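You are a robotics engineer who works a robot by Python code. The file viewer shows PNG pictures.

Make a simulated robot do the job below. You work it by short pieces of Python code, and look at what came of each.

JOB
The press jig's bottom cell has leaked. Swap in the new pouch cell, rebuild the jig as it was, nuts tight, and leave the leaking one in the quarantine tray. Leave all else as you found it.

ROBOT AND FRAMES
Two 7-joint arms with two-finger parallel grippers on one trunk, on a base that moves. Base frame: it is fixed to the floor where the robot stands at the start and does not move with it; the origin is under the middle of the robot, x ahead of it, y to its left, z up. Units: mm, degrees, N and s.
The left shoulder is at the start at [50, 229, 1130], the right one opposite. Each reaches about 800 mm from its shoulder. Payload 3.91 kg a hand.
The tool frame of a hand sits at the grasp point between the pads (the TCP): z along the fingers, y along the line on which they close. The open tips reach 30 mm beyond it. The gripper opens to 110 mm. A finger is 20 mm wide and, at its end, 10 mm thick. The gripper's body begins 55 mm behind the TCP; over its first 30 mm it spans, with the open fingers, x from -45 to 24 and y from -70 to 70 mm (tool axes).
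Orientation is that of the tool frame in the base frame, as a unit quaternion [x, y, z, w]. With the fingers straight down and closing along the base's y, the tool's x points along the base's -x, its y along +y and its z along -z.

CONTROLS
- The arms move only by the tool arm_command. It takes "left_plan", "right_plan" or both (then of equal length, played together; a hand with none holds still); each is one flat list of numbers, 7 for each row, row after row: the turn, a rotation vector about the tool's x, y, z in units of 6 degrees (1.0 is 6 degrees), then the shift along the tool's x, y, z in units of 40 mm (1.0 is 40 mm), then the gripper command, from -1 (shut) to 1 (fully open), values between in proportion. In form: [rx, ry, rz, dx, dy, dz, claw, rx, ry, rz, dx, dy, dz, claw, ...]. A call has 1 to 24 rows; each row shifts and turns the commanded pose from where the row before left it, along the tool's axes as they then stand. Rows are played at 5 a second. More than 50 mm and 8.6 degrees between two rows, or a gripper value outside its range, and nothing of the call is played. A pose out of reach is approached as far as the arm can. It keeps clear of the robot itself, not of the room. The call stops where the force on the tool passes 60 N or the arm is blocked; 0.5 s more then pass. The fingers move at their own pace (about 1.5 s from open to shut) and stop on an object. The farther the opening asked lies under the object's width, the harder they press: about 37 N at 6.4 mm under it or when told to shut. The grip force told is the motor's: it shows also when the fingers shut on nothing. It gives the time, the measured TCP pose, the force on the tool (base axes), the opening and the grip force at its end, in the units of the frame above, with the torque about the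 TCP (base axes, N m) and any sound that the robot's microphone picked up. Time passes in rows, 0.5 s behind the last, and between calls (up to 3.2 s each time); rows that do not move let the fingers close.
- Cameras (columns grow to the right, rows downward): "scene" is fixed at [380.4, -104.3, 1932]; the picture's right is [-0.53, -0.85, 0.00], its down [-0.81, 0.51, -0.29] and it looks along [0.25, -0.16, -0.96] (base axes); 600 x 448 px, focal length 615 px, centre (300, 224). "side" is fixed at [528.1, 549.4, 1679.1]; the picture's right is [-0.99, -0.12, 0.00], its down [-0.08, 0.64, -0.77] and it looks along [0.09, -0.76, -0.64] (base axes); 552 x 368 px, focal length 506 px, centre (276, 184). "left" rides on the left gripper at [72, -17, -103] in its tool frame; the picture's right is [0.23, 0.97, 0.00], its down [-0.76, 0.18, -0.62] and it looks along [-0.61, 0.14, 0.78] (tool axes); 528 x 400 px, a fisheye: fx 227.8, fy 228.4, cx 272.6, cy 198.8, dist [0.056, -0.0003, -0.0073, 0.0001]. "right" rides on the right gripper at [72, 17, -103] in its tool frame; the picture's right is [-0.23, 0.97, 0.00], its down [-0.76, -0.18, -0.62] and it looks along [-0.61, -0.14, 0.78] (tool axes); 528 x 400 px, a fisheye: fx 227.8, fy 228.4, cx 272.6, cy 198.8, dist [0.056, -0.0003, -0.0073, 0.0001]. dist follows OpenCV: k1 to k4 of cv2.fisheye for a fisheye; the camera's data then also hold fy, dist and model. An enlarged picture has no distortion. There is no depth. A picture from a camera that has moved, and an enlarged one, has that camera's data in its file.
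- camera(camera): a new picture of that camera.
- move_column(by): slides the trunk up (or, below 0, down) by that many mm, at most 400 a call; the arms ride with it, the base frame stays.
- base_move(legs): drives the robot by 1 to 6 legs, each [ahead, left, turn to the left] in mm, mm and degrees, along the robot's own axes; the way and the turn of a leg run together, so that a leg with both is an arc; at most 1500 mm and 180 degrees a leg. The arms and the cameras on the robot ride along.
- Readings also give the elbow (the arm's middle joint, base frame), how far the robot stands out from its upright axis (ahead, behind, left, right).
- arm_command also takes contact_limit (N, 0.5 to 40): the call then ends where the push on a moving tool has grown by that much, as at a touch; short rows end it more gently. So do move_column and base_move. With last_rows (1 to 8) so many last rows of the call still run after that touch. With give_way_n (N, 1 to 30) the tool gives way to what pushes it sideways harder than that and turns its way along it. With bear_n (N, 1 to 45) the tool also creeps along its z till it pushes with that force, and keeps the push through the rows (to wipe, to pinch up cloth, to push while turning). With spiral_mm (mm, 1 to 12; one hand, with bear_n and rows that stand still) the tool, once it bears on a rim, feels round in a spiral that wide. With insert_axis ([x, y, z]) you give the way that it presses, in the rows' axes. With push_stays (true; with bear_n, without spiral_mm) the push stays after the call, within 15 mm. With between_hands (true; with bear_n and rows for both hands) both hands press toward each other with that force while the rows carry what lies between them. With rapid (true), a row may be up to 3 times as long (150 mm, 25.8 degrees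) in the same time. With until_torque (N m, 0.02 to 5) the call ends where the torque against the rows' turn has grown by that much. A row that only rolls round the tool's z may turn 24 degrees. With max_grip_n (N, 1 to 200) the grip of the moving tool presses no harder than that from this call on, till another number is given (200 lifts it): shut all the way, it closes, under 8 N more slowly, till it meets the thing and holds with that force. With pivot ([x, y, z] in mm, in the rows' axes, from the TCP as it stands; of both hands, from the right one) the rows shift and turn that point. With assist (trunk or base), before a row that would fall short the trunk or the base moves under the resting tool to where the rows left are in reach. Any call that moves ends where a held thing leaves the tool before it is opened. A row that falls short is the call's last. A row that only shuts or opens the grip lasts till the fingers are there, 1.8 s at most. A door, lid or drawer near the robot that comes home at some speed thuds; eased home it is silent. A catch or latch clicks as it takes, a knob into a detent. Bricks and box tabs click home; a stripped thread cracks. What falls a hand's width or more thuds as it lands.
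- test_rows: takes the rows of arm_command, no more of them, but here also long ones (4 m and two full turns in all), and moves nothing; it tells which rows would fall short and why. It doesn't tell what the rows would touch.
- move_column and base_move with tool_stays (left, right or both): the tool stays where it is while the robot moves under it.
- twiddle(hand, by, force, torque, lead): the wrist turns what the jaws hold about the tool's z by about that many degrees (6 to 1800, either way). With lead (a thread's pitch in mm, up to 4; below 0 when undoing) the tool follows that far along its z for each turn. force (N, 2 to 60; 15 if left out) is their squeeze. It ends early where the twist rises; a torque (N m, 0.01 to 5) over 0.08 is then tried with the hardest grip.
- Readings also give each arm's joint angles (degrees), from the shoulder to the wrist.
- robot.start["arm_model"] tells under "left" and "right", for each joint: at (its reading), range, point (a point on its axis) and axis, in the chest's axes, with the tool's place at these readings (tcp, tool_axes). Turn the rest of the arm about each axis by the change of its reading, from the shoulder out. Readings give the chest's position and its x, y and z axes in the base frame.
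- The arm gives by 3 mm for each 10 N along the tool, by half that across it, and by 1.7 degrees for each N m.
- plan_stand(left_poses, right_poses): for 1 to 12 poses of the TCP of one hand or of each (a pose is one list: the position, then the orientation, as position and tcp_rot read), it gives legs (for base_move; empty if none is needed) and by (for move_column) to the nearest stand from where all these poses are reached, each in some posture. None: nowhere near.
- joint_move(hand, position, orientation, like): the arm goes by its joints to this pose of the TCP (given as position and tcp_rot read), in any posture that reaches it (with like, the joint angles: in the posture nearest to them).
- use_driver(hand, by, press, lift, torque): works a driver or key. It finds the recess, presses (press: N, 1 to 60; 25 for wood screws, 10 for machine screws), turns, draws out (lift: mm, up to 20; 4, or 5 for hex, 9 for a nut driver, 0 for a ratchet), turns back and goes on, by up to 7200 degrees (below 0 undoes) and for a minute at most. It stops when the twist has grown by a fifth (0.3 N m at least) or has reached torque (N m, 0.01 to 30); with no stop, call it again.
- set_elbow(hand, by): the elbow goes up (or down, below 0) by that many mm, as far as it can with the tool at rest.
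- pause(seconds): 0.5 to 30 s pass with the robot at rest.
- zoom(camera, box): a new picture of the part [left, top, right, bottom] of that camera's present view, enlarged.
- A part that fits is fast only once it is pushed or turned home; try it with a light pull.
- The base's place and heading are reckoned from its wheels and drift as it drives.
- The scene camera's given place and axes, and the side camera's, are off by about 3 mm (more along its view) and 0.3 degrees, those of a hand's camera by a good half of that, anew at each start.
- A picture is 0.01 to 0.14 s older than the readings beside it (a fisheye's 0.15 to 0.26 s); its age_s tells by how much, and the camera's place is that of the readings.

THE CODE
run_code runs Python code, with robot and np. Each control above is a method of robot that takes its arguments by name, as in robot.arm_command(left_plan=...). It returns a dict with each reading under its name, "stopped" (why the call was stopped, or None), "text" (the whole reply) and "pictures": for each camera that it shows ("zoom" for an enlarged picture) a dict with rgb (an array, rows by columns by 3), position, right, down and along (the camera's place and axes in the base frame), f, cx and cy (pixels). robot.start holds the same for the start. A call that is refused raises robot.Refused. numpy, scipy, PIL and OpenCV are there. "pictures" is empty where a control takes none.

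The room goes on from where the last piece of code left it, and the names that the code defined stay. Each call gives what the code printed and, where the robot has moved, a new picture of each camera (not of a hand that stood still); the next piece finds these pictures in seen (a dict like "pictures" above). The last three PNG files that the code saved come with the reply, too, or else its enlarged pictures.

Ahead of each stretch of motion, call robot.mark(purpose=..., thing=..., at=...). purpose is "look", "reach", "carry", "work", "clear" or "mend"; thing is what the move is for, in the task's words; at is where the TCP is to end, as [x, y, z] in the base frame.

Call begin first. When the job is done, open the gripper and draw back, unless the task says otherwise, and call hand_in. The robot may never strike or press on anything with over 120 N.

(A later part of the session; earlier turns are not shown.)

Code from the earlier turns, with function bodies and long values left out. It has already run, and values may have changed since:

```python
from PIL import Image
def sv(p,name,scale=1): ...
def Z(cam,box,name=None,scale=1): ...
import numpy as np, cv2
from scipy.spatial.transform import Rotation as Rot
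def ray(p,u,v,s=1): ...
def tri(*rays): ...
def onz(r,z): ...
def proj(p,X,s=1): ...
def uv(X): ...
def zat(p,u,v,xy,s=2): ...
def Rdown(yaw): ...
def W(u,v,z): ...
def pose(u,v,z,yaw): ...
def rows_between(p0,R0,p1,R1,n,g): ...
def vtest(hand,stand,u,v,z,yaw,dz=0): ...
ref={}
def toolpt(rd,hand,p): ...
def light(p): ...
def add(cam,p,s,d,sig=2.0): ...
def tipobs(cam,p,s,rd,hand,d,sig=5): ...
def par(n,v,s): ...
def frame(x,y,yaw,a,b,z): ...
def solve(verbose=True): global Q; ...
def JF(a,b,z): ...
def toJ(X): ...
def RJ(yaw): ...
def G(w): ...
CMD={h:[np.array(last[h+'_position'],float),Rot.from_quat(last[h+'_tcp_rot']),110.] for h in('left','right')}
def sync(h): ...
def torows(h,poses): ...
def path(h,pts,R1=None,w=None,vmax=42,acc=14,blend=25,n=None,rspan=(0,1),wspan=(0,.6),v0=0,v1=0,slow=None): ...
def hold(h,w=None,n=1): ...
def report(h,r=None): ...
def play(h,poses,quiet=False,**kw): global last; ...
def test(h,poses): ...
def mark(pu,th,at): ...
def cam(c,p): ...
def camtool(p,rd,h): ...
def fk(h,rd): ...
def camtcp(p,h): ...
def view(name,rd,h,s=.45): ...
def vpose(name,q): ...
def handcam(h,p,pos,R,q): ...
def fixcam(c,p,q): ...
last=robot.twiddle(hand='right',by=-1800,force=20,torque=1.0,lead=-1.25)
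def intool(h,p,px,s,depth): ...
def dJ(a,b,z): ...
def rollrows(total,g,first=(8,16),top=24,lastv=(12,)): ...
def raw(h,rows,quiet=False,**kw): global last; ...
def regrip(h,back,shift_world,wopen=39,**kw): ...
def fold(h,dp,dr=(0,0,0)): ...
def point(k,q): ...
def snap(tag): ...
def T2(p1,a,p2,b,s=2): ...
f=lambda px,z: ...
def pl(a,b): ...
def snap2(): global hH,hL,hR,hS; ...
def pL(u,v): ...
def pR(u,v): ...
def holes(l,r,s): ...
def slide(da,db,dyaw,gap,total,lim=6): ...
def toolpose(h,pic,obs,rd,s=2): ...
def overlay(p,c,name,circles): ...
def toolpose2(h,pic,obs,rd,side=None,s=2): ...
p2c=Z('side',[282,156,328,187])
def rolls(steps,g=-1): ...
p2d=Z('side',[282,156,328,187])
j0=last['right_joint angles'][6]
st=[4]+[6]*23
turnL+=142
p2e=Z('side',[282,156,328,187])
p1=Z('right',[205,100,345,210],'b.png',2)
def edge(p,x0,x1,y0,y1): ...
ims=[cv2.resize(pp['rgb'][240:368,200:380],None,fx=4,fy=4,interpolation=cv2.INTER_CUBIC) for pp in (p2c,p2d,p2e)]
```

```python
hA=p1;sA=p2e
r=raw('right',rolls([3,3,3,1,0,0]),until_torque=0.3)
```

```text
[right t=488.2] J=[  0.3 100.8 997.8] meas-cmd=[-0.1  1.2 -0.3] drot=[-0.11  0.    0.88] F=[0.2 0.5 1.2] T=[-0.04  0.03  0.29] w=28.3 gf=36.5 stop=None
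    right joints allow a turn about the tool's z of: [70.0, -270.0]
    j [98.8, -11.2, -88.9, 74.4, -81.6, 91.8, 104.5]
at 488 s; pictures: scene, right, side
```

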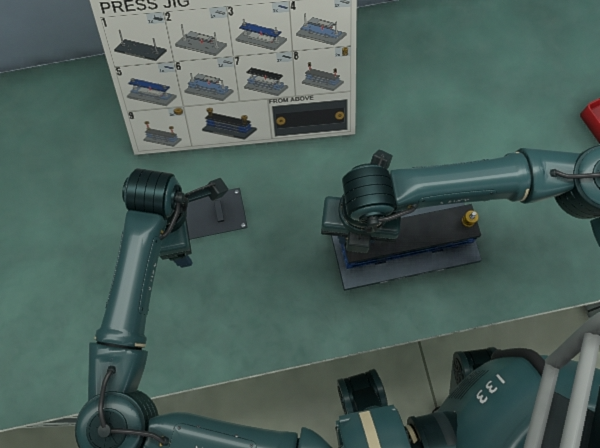

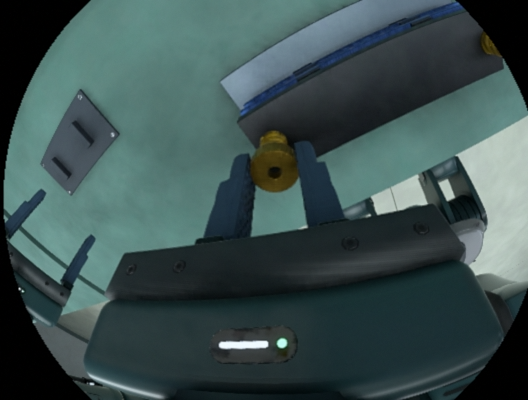

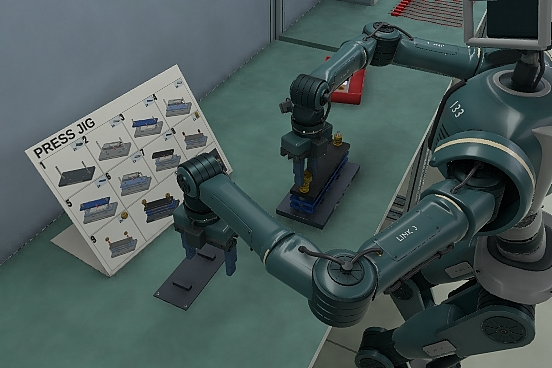

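```python
sB=Z('side',[282,156,328,187]);hB=Z('right',[205,100,345,210])
def st2(ps,box,f=4,gain=1.8):
    return np.clip(np.vstack([cv2.resize(pp['rgb'][box[1]:box[3],box[0]:box[2]],None,fx=f,fy=f,interpolation=cv2.INTER_CUBIC) for pp in ps]).astype(float)*gain,0,255).astype(np.uint8)
Image.fromarray(np.hstack([st2((sA,sB),(200,240,380,368)),st2((hA,hB),(170,220,350,348))])).save('a.png')
```

```text
at 488 s; pictures: a.png
```

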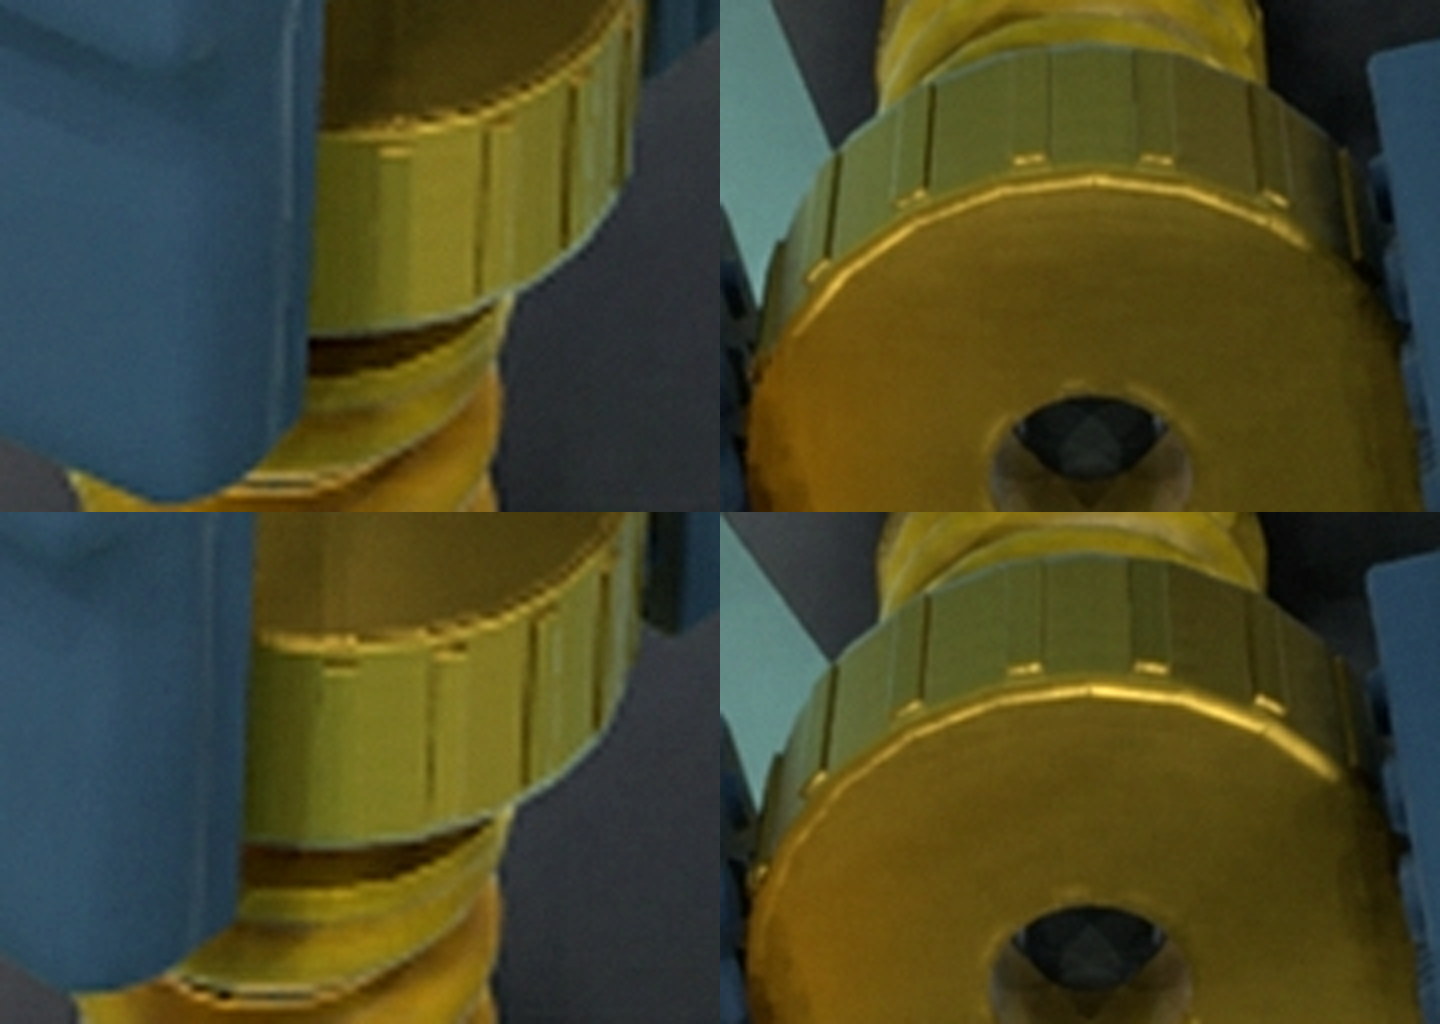

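```python
p3=Z('side',[262,150,354,211]);p4=Z('side',[292,112,384,173])
Image.fromarray(np.hstack([st2((ref['sideL'],p3),(150,110,330,340),3,1.6),st2((ref['sideR'],p4),(200,80,440,310),3,1.6)])).save('a.png')
print([round(edge(ref['sideL'],x,x+3,190,206),2) for x in (256,260,264,268,272)],[round(edge(p3,x,x+3,190,206),2) for x in (256,260,264,268,272)])
Z('scene',[130,50,360,158],'b.png',2)
Z('side',[80,170,200,270],'c.png',2)
```

```text
[np.float64(199.51), np.float64(199.53), np.float64(199.53), np.float64(203.8), np.float64(198.47)] [np.float64(200.49), np.float64(200.47), np.float64(200.27), np.float64(199.52), np.float64(199.3)]
at 488 s; pictures: a.png, b.png, c.png
```

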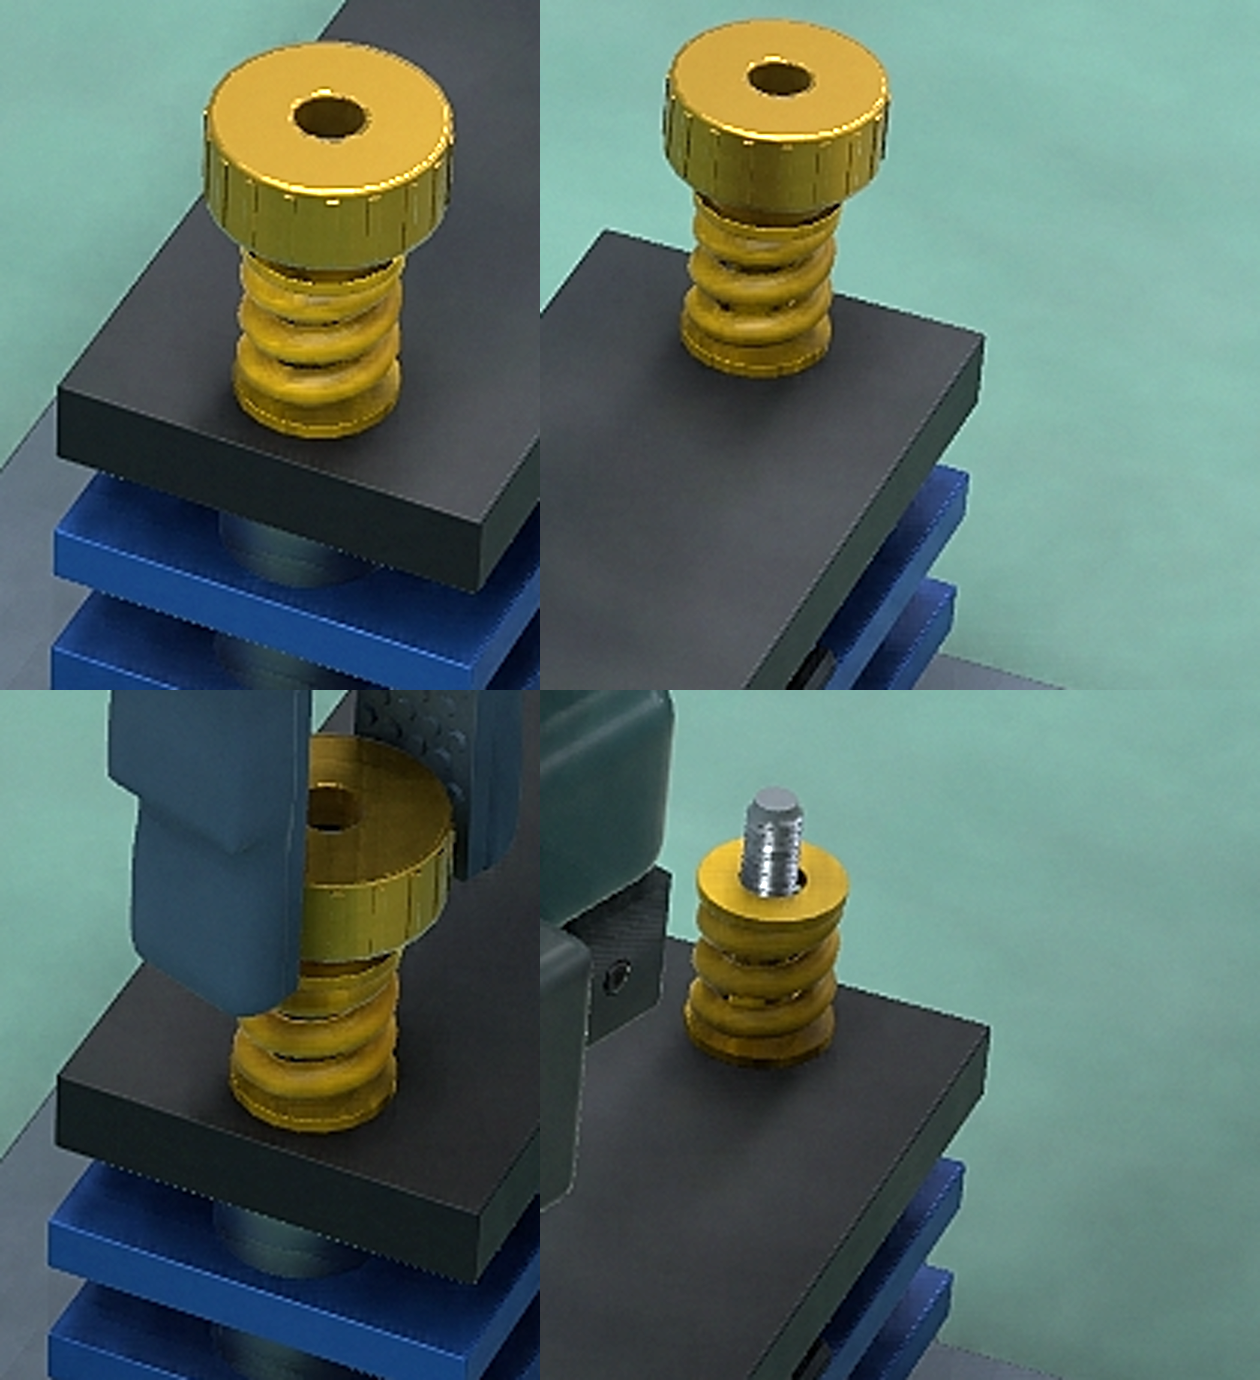

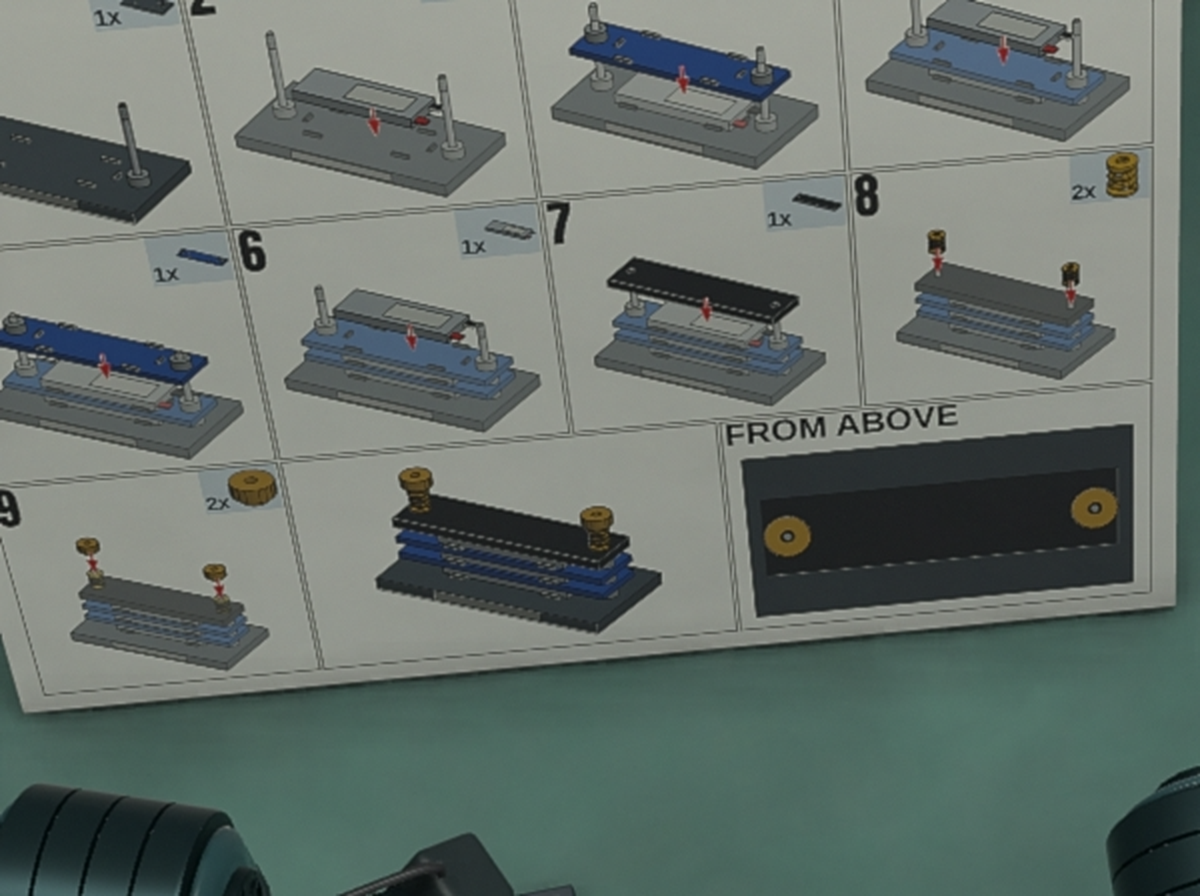

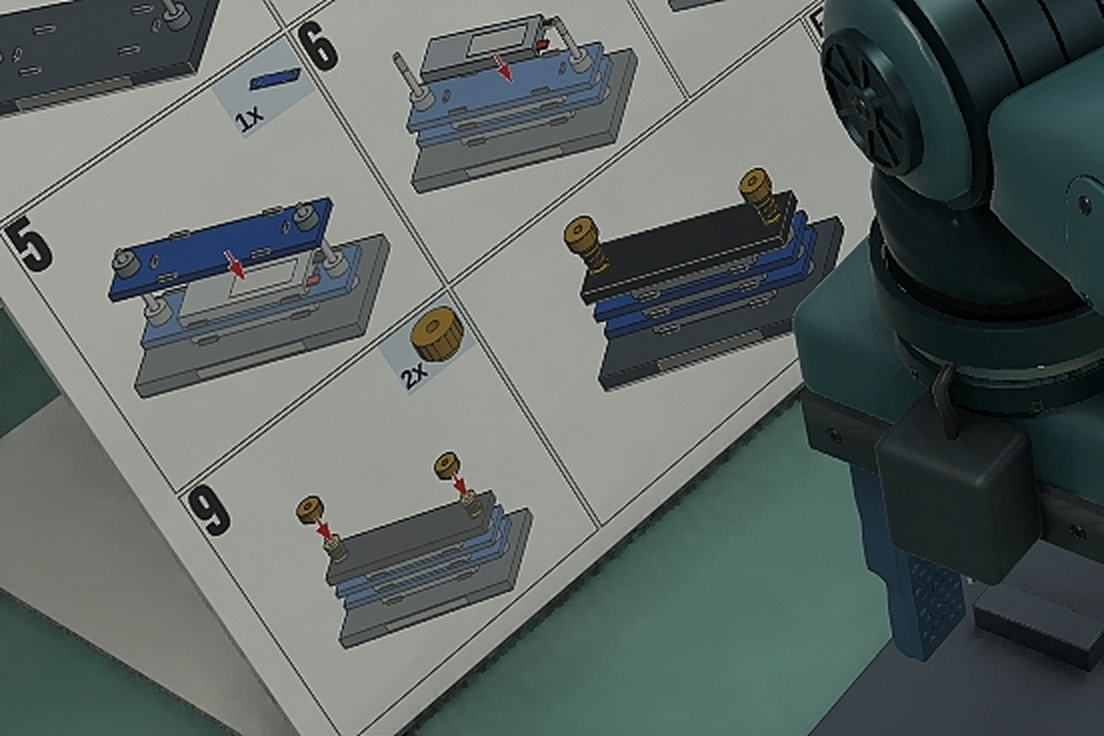

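```python
c=CMD['right'][0].copy()
print('yaw now',(CMD['right'][1]*RJ(0).inv()).as_rotvec(degrees=True))
mark('clear','left nut',[c[0],c[1],1030])
play('right',hold('right',46),quiet=True)
mark('reach','right nut',JF(110,-97.7,893.5))
ps=path('right',[[c[0],c[1],1036],JF(110,-97.7,1036),JF(110,-97.7,893.5)],RJ(-75),w=46,blend=[18,60],vmax=42,acc=12,slow=(0,25,14),rspan=(0.06,0.92))
print(len(ps))
for q in ps: print(np.round(toJ(q[0]),0),round((q[1]*RJ(0).inv()).as_rotvec(degrees=True)[2]),end=' | ')
play('right',ps);print(last['right_joint angles'])
```

```text
yaw now [ -0.   0. 160.]
21
[   0.  100. 1002.] 160 | [   0.  100. 1013.] 161 | [   1.   98. 1028.] 165 | [   6.   90. 1035.] 171 | [  15.   74. 1036.] 179 | [  27.   52. 1036.] -172 | [  42.   24. 1036.] -164 | [  58.   -4. 1036.] -156 | [  73.  -31. 1036.] -148 | [  85.  -52. 1036.] -140 | [  94.  -68. 1032.] -132 | [ 101.  -81. 1025.] -124 | [ 106.  -90. 1013.] -115 | [109. -96. 998.] -107 | [110. -98. 979.] -99 | [110. -98. 954.] -91 | [110. -98. 933.] -83 | [110. -98. 918.] -78 | [110. -98. 907.] -75 | [110. -98. 897.] -75 | [110. -98. 894.] -75 | [right t=493.7] J=[111.  -96.4 893.8] meas-cmd=[1.  1.3 0.3] drot=[-0.25  0.26 -0.17] F=[ 0.5 -0.6  0.7] T=[ 0.   -0.01  0.02] w=46.3 gf=0.1 stop=None
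    right joints allow a turn about the tool's z of: [210.0, -130.0]
[84.9, 18.0, -90.9, 81.3, -94.3, 87.1, -42.0]
at 494 s; pictures: scene, right, side
```

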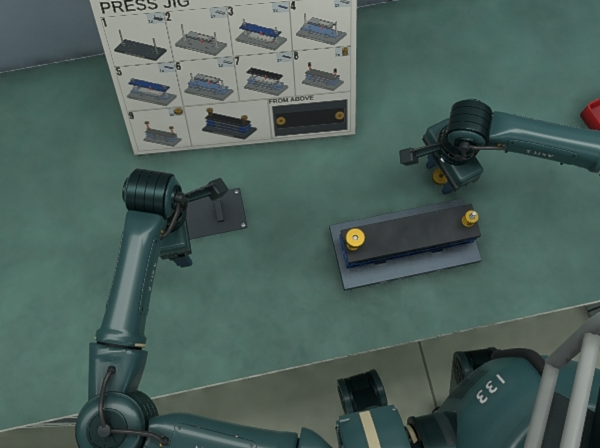

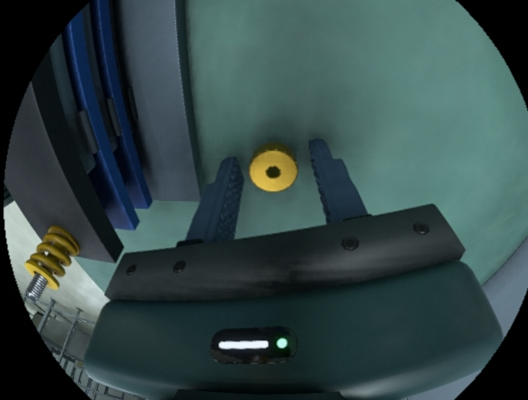

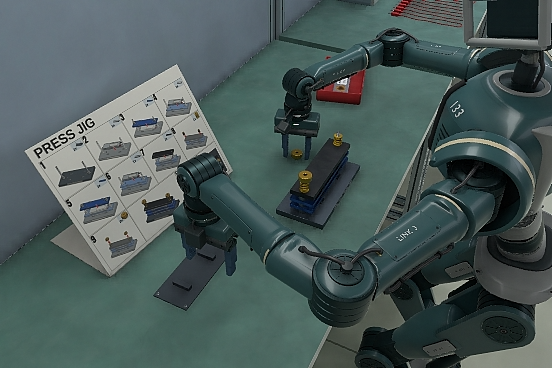

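```python
p1=Z('right',[205,100,345,210],'a.png',2)
p3=Z('side',[262,150,354,211]);p5=Z('scene',[305,205,405,280])
Image.fromarray(np.hstack([st2((ref['sideL'],p3),(150,110,330,340),3,1.6),st2((ref['sceneL'],p5),(160,100,440,330),3,1.4)])).save('b.png')
```

```text
at 494 s; pictures: a.png, b.png
```

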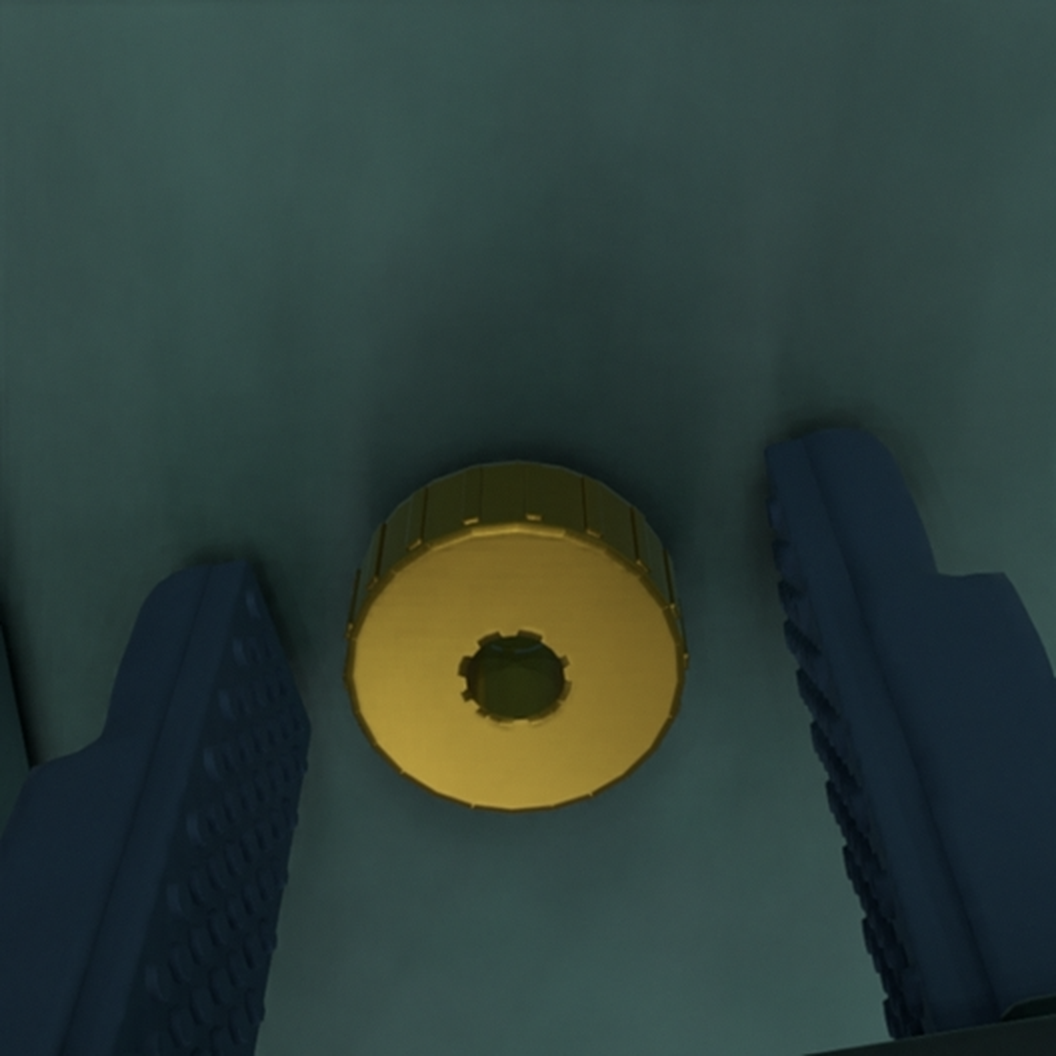

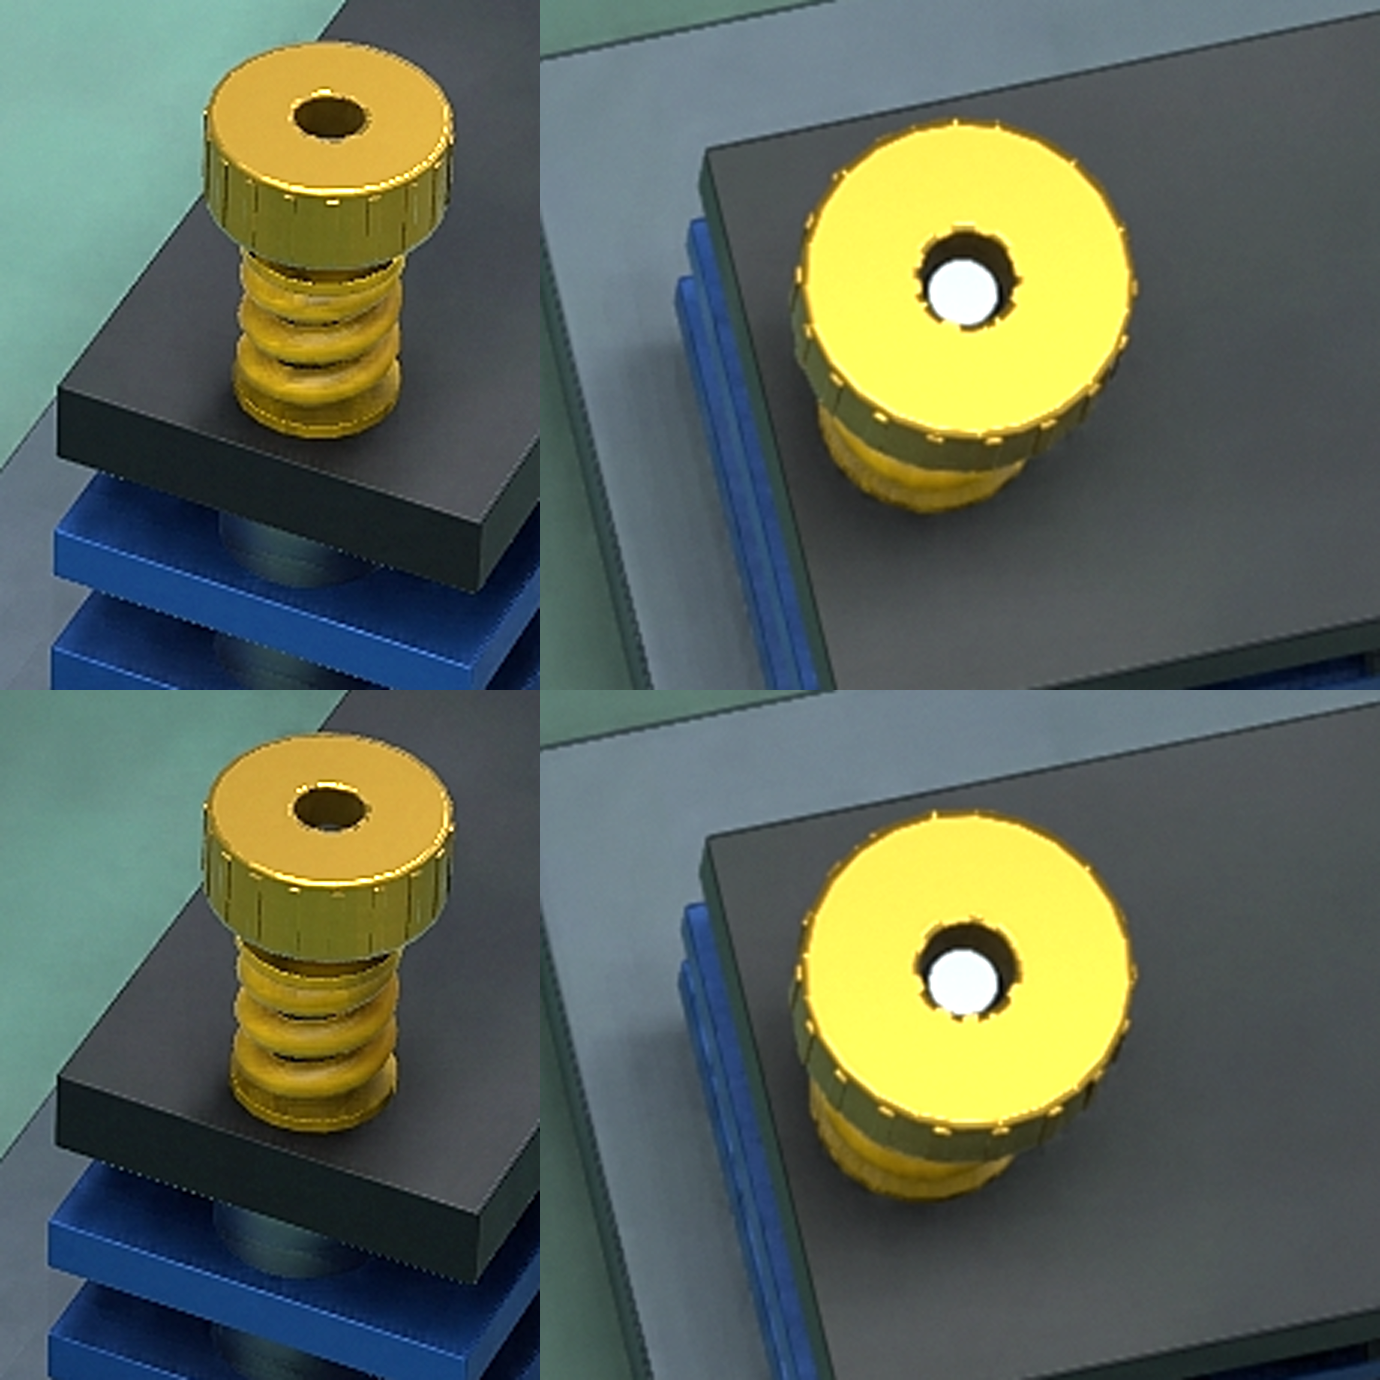

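```python
print(intool('right',p1,(515,677),2,15.7))
play('right',hold('right',0,2),max_grip_n=22)
assert 27<last['right_gripper_width']<31
c=CMD['right'][0].copy()
mark('carry','right nut',JF(0,-99.9,1002.4))
ps=path('right',[c+[0,0,140],JF(-0.3,-100.6,1034),JF(-0.3,-100.6,1014.5)],RJ(28),blend=[50,16],vmax=42,acc=11,slow=(4,7,6),rspan=(0.08,0.97))
print(len(ps))
for q in ps: print(np.round(toJ(q[0]),0),round((q[1]*RJ(0).inv()).as_rotvec(degrees=True)[2]),end=' | ')
print(test('right',ps))
play('right',ps);print(last['right_joint angles'])
```

```text
[ 0.39 -0.79 15.7 ]
[right t=495.0] J=[110.6 -96.4 893.6] meas-cmd=[0.6 1.3 0.1] drot=[-0.42 -0.3   0.48] F=[-0.1 -0.1 -0.1] T=[-0.02  0.    0.01] w=29.3 gf=20.8 stop=None
    right joints allow a turn about the tool's z of: [210.0, -130.0]
17
[110. -98. 897.] -75 | [110. -98. 905.] -74 | [110. -98. 921.] -70 | [110. -98. 943.] -63 | [110. -98. 970.] -55 | [110. -98. 990.] -47 | [ 107.  -98. 1005.] -39 | [ 101.  -98. 1017.] -31 | [  92.  -98. 1026.] -23 | [  79.  -99. 1031.] -15 | [  63.  -99. 1034.] -7 | [  42.  -99. 1034.] 1 | [  20. -100. 1034.] 9 | [   5. -100. 1031.] 17 | [   0. -101. 1023.] 24 | [  -0. -101. 1018.] 28 | [  -0. -101. 1014.] 28 | every row is in reach
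[right t=498.7] J=[   0.5  -99.4 1013. ] meas-cmd=[ 0.8  1.2 -1.5] drot=[-0.15  0.06  0.15] F=[-0.5 -0.2  0.2] T=[-0.06  0.02 -0.02] w=29.3 gf=20.4 stop=None
    right joints allow a turn about the tool's z of: [300.0, -40.0]
[93.2, 25.0, -79.6, 108.1, -83.6, 100.4, -124.8]
at 499 s; pictures: scene, right, side
```

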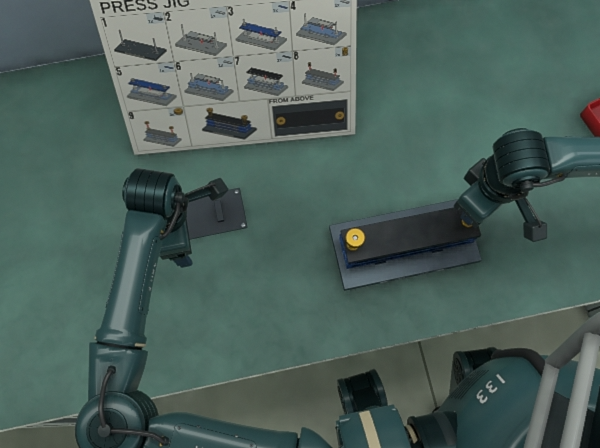

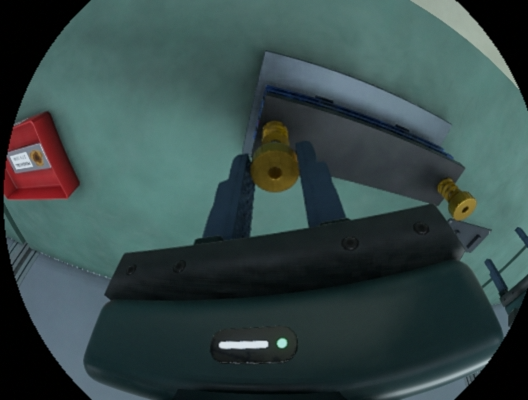

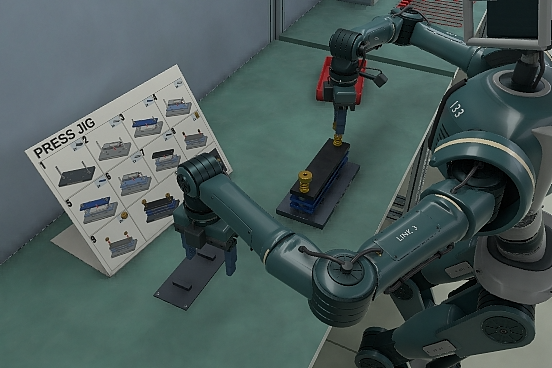

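```python
rdh=dict(last)
h0=Z('right',[205,100,345,210])
h1=Z('right',[190,40,400,210],'a.png',2)
h2=Z('side',[316,116,362,147]);overlay(h2,'side','b.png',[(0,-99.92,997.3,15),(0,-99.92,985.3,15),(0,-99.92,977.2,4)])
sv(h0,'c.png',2)
```

```text
at 499 s; pictures: a.png, b.png, c.png
```

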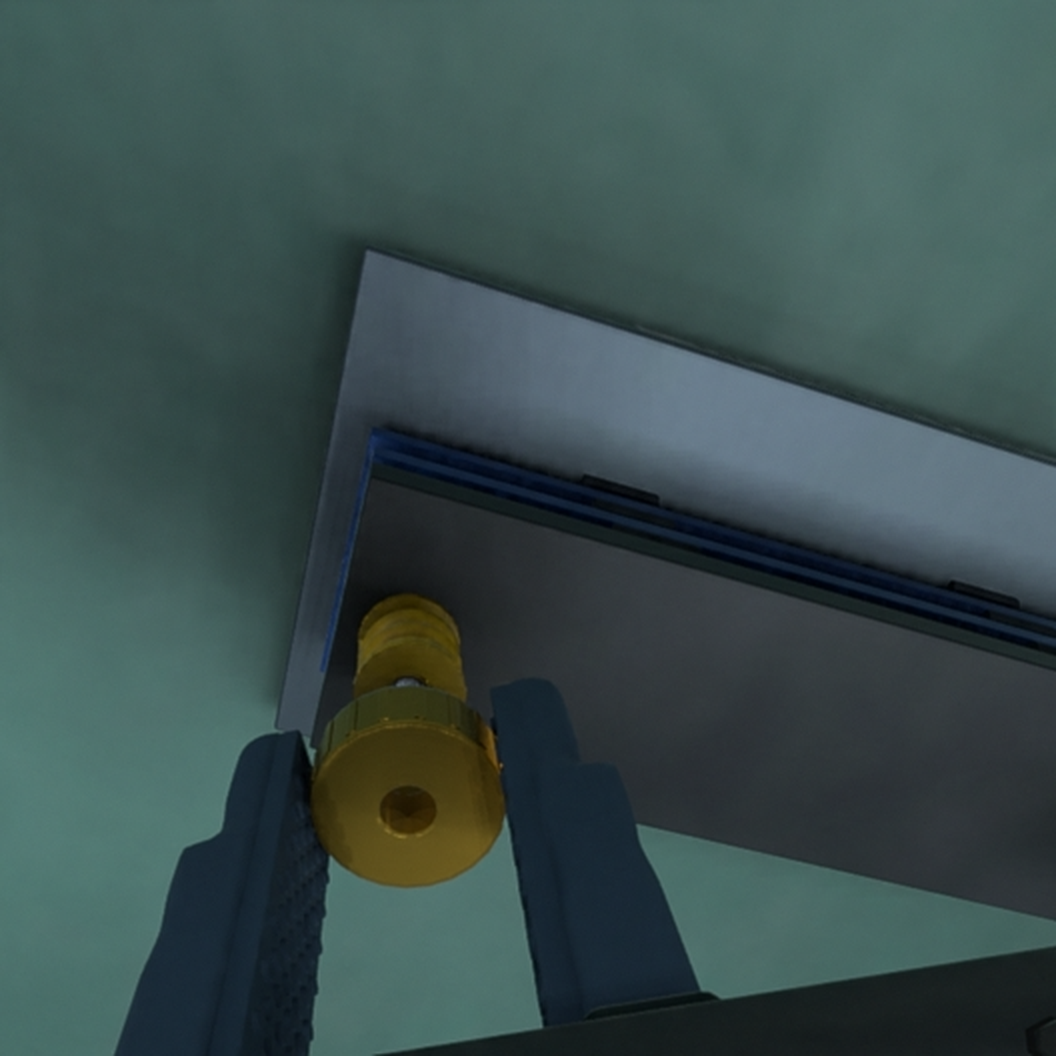

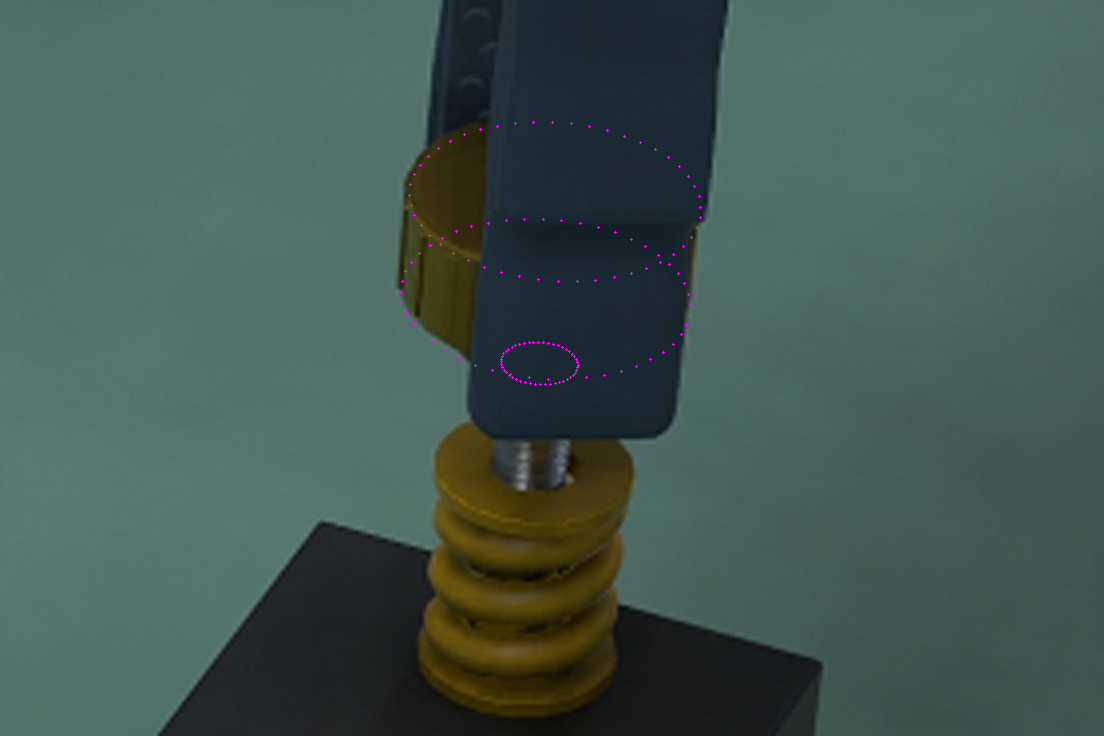

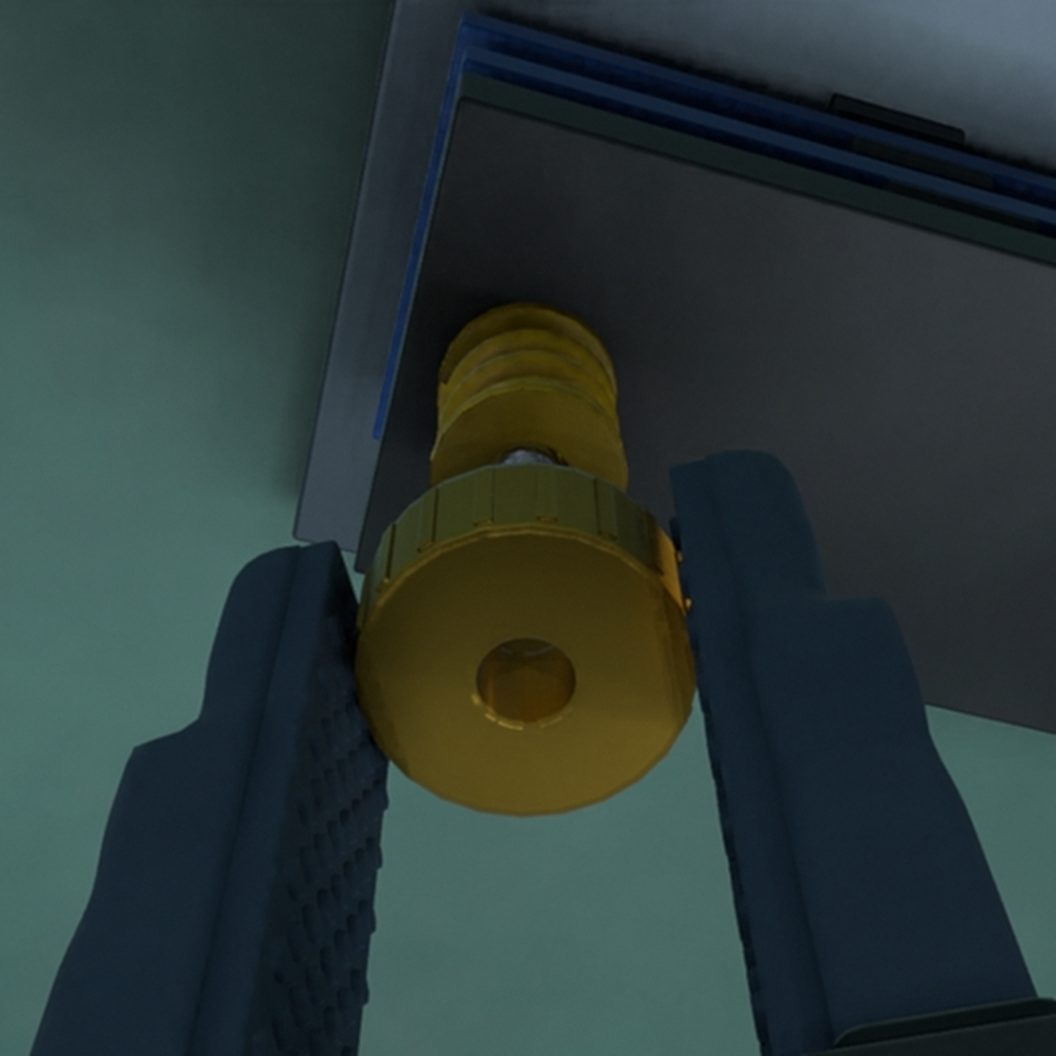

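```python
spR=intool('right',h0,(526,681),2,15.6);print(spR)
cs=cam('side',h2)
tFR=toJ(onz(cs,321,522,939.2,2)) if False else None
def onzJ(c,px,z,s=2):
    o,d=ray(c,*px,s);return toJ(o+d*(z-o[2])/d[2])
tFR=onzJ(cs,(321,521),939.2);tNR=onzJ(cs,(823,662),939.2);print(tFR,tNR)
for obs in ({'baseNR':(366,251),'baseFR':(276,726)},{'baseNR':(366,251),'baseFR':(276,726),('j',tNR[0],tNR[1],64.3):(371,478),('j',tFR[0],tFR[1],64.3):(310,746)}):
    p,R=toolpose2('right',h1,obs,rdh)
    print('tcp',toJ(p),'nut bottom',toJ(p+R.apply(spR+[0,0,18])))
c=handcam('right',h0,p,R,Q)
print('rod at spring top in h0',proj(c,JF(0,-99.92,966),2),proj(c,JF(0,-99.92,970),2))
```

```text
[-0.17  0.06 15.6 ]
[  28.06 -115.13  939.2 ] [ -29.64 -114.86  939.2 ]
cost 18.9
tcp [   0.39  -99.83 1014.54] nut bottom [  0.49 -99.8  980.94]
cost 28.6
tcp [   0.57  -99.95 1015.47] nut bottom [  0.67 -99.92 981.87]
rod at spring top in h0 [525.83 500.86] [526.   518.37]
at 499 s; pictures: none, as the robot has not moved
```

```python
c=CMD['right'][0].copy();R=CMD['right'][1]
ps=[(c+dJ(-0.4,0,-1.5*i),R,0) for i in range(1,11)]
play('right',ps,contact_limit=5)
print(last['right_joint angles'])
```

```text
[right t=501.3] J=[  -0.7 -101.  1003.3] meas-cmd=[-0.  -0.4  3.8] drot=[-0.21 -0.09  0.15] F=[-0.2  0.   0.2] T=[-0.02 -0.04 -0.03] w=29.3 gf=20.4 stop=stopped in row 10 (right hand): the force on the tool changed by as much as was asked; the commanded pose now lies on the row's line, as far along as the tool got
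    right joints allow a turn about the tool's z of: [300.0, -40.0] | stopped in row 10 (right hand): the force on the tool changed by as much as was asked; the commanded pose now lies on the row's line, as far along as the tool got
[92.1, 25.2, -80.4, 108.7, -84.9, 99.5, -124.6]
at 501 s; pictures: scene, right, side
```

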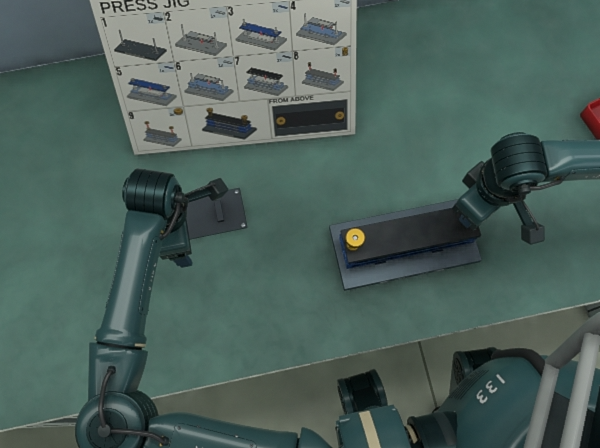

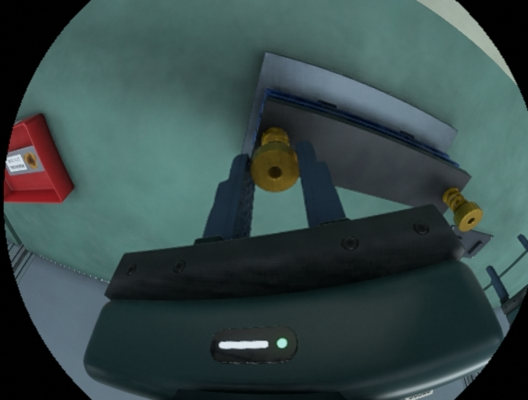

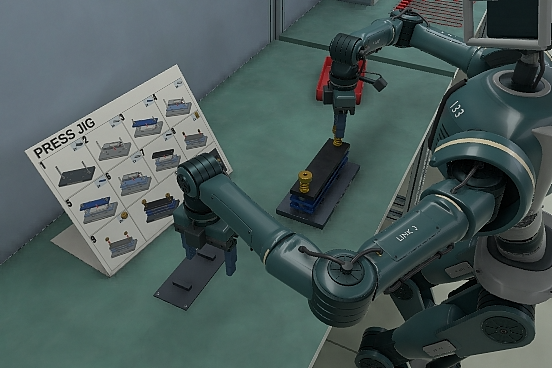

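```python
CMD['right'][0][2]=last['right_position'][2]
q0=Z('side',[316,116,362,147])
mark('work','right nut',JF(0,-99.9,997.5))
raw('right',rollrows(288,-1),bear_n=4,until_torque=0.35)
turnR=288
robot.pause(seconds=0.5) if False else None
overlay(q0,'side','a.png',[(0,-99.92,987.1,15),(0,-99.92,975.1,15)])
```

```text
[right t=504.9] J=[   0.9  -99.8 1002. ] meas-cmd=[ 1.6  0.8 -1.3] drot=[-0.06 -0.1  -0.04] F=[ 0.6 -0.7  2. ] T=[0.   0.02 0.03] w=29.3 gf=20.2 stop=None
    right joints allow a turn about the tool's z of: [10.0, -330.0]
    j [98.9, 25.9, -88.2, 108.6, -80.7, 93.0, 162.6]
at 505 s; pictures: scene, right, side, a.png
```

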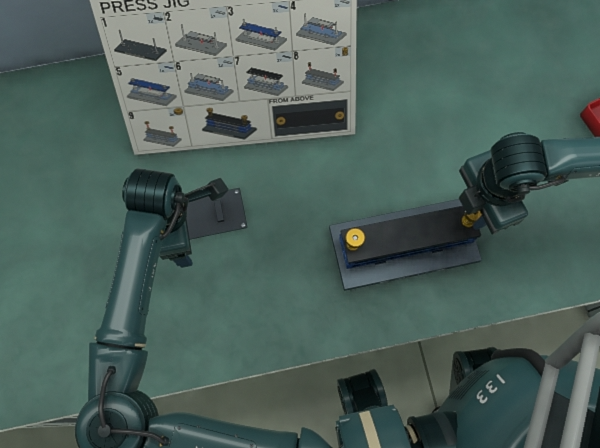

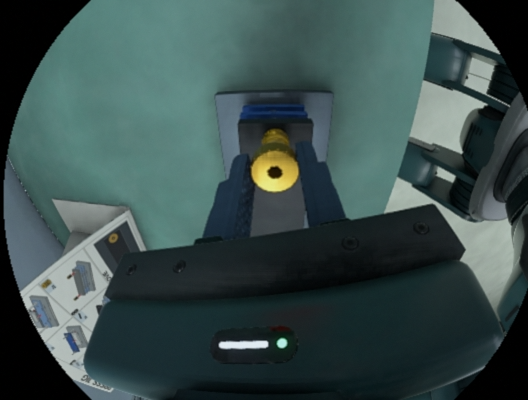

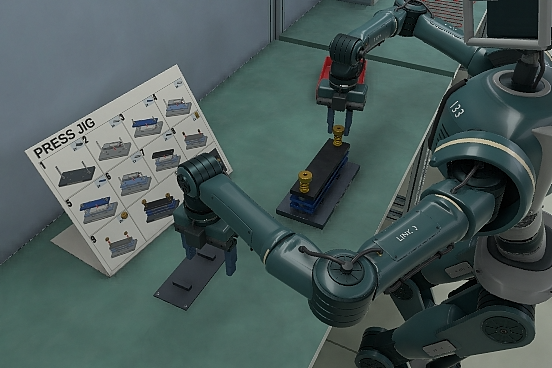

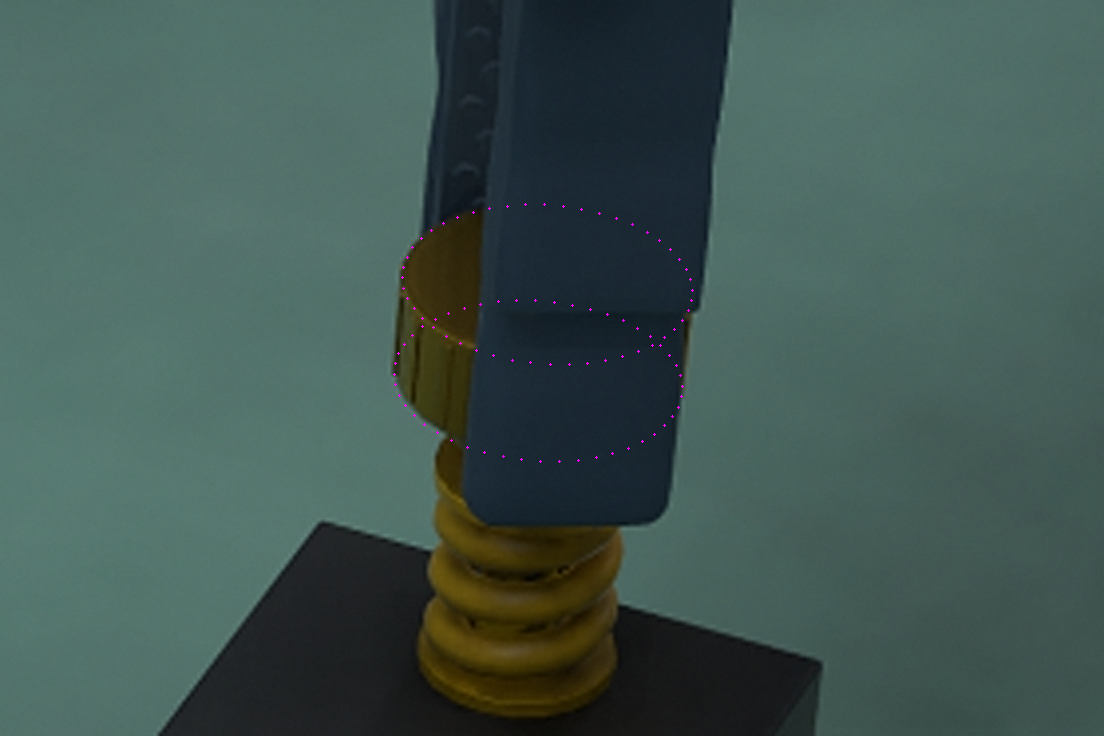

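```python
q1=Z('side',[316,116,362,147]);overlay(q1,'side','a.png',[(0,-99.92,986.1,15),(0,-99.92,986.1,4.2)])
```

```text
at 505 s; pictures: a.png
```

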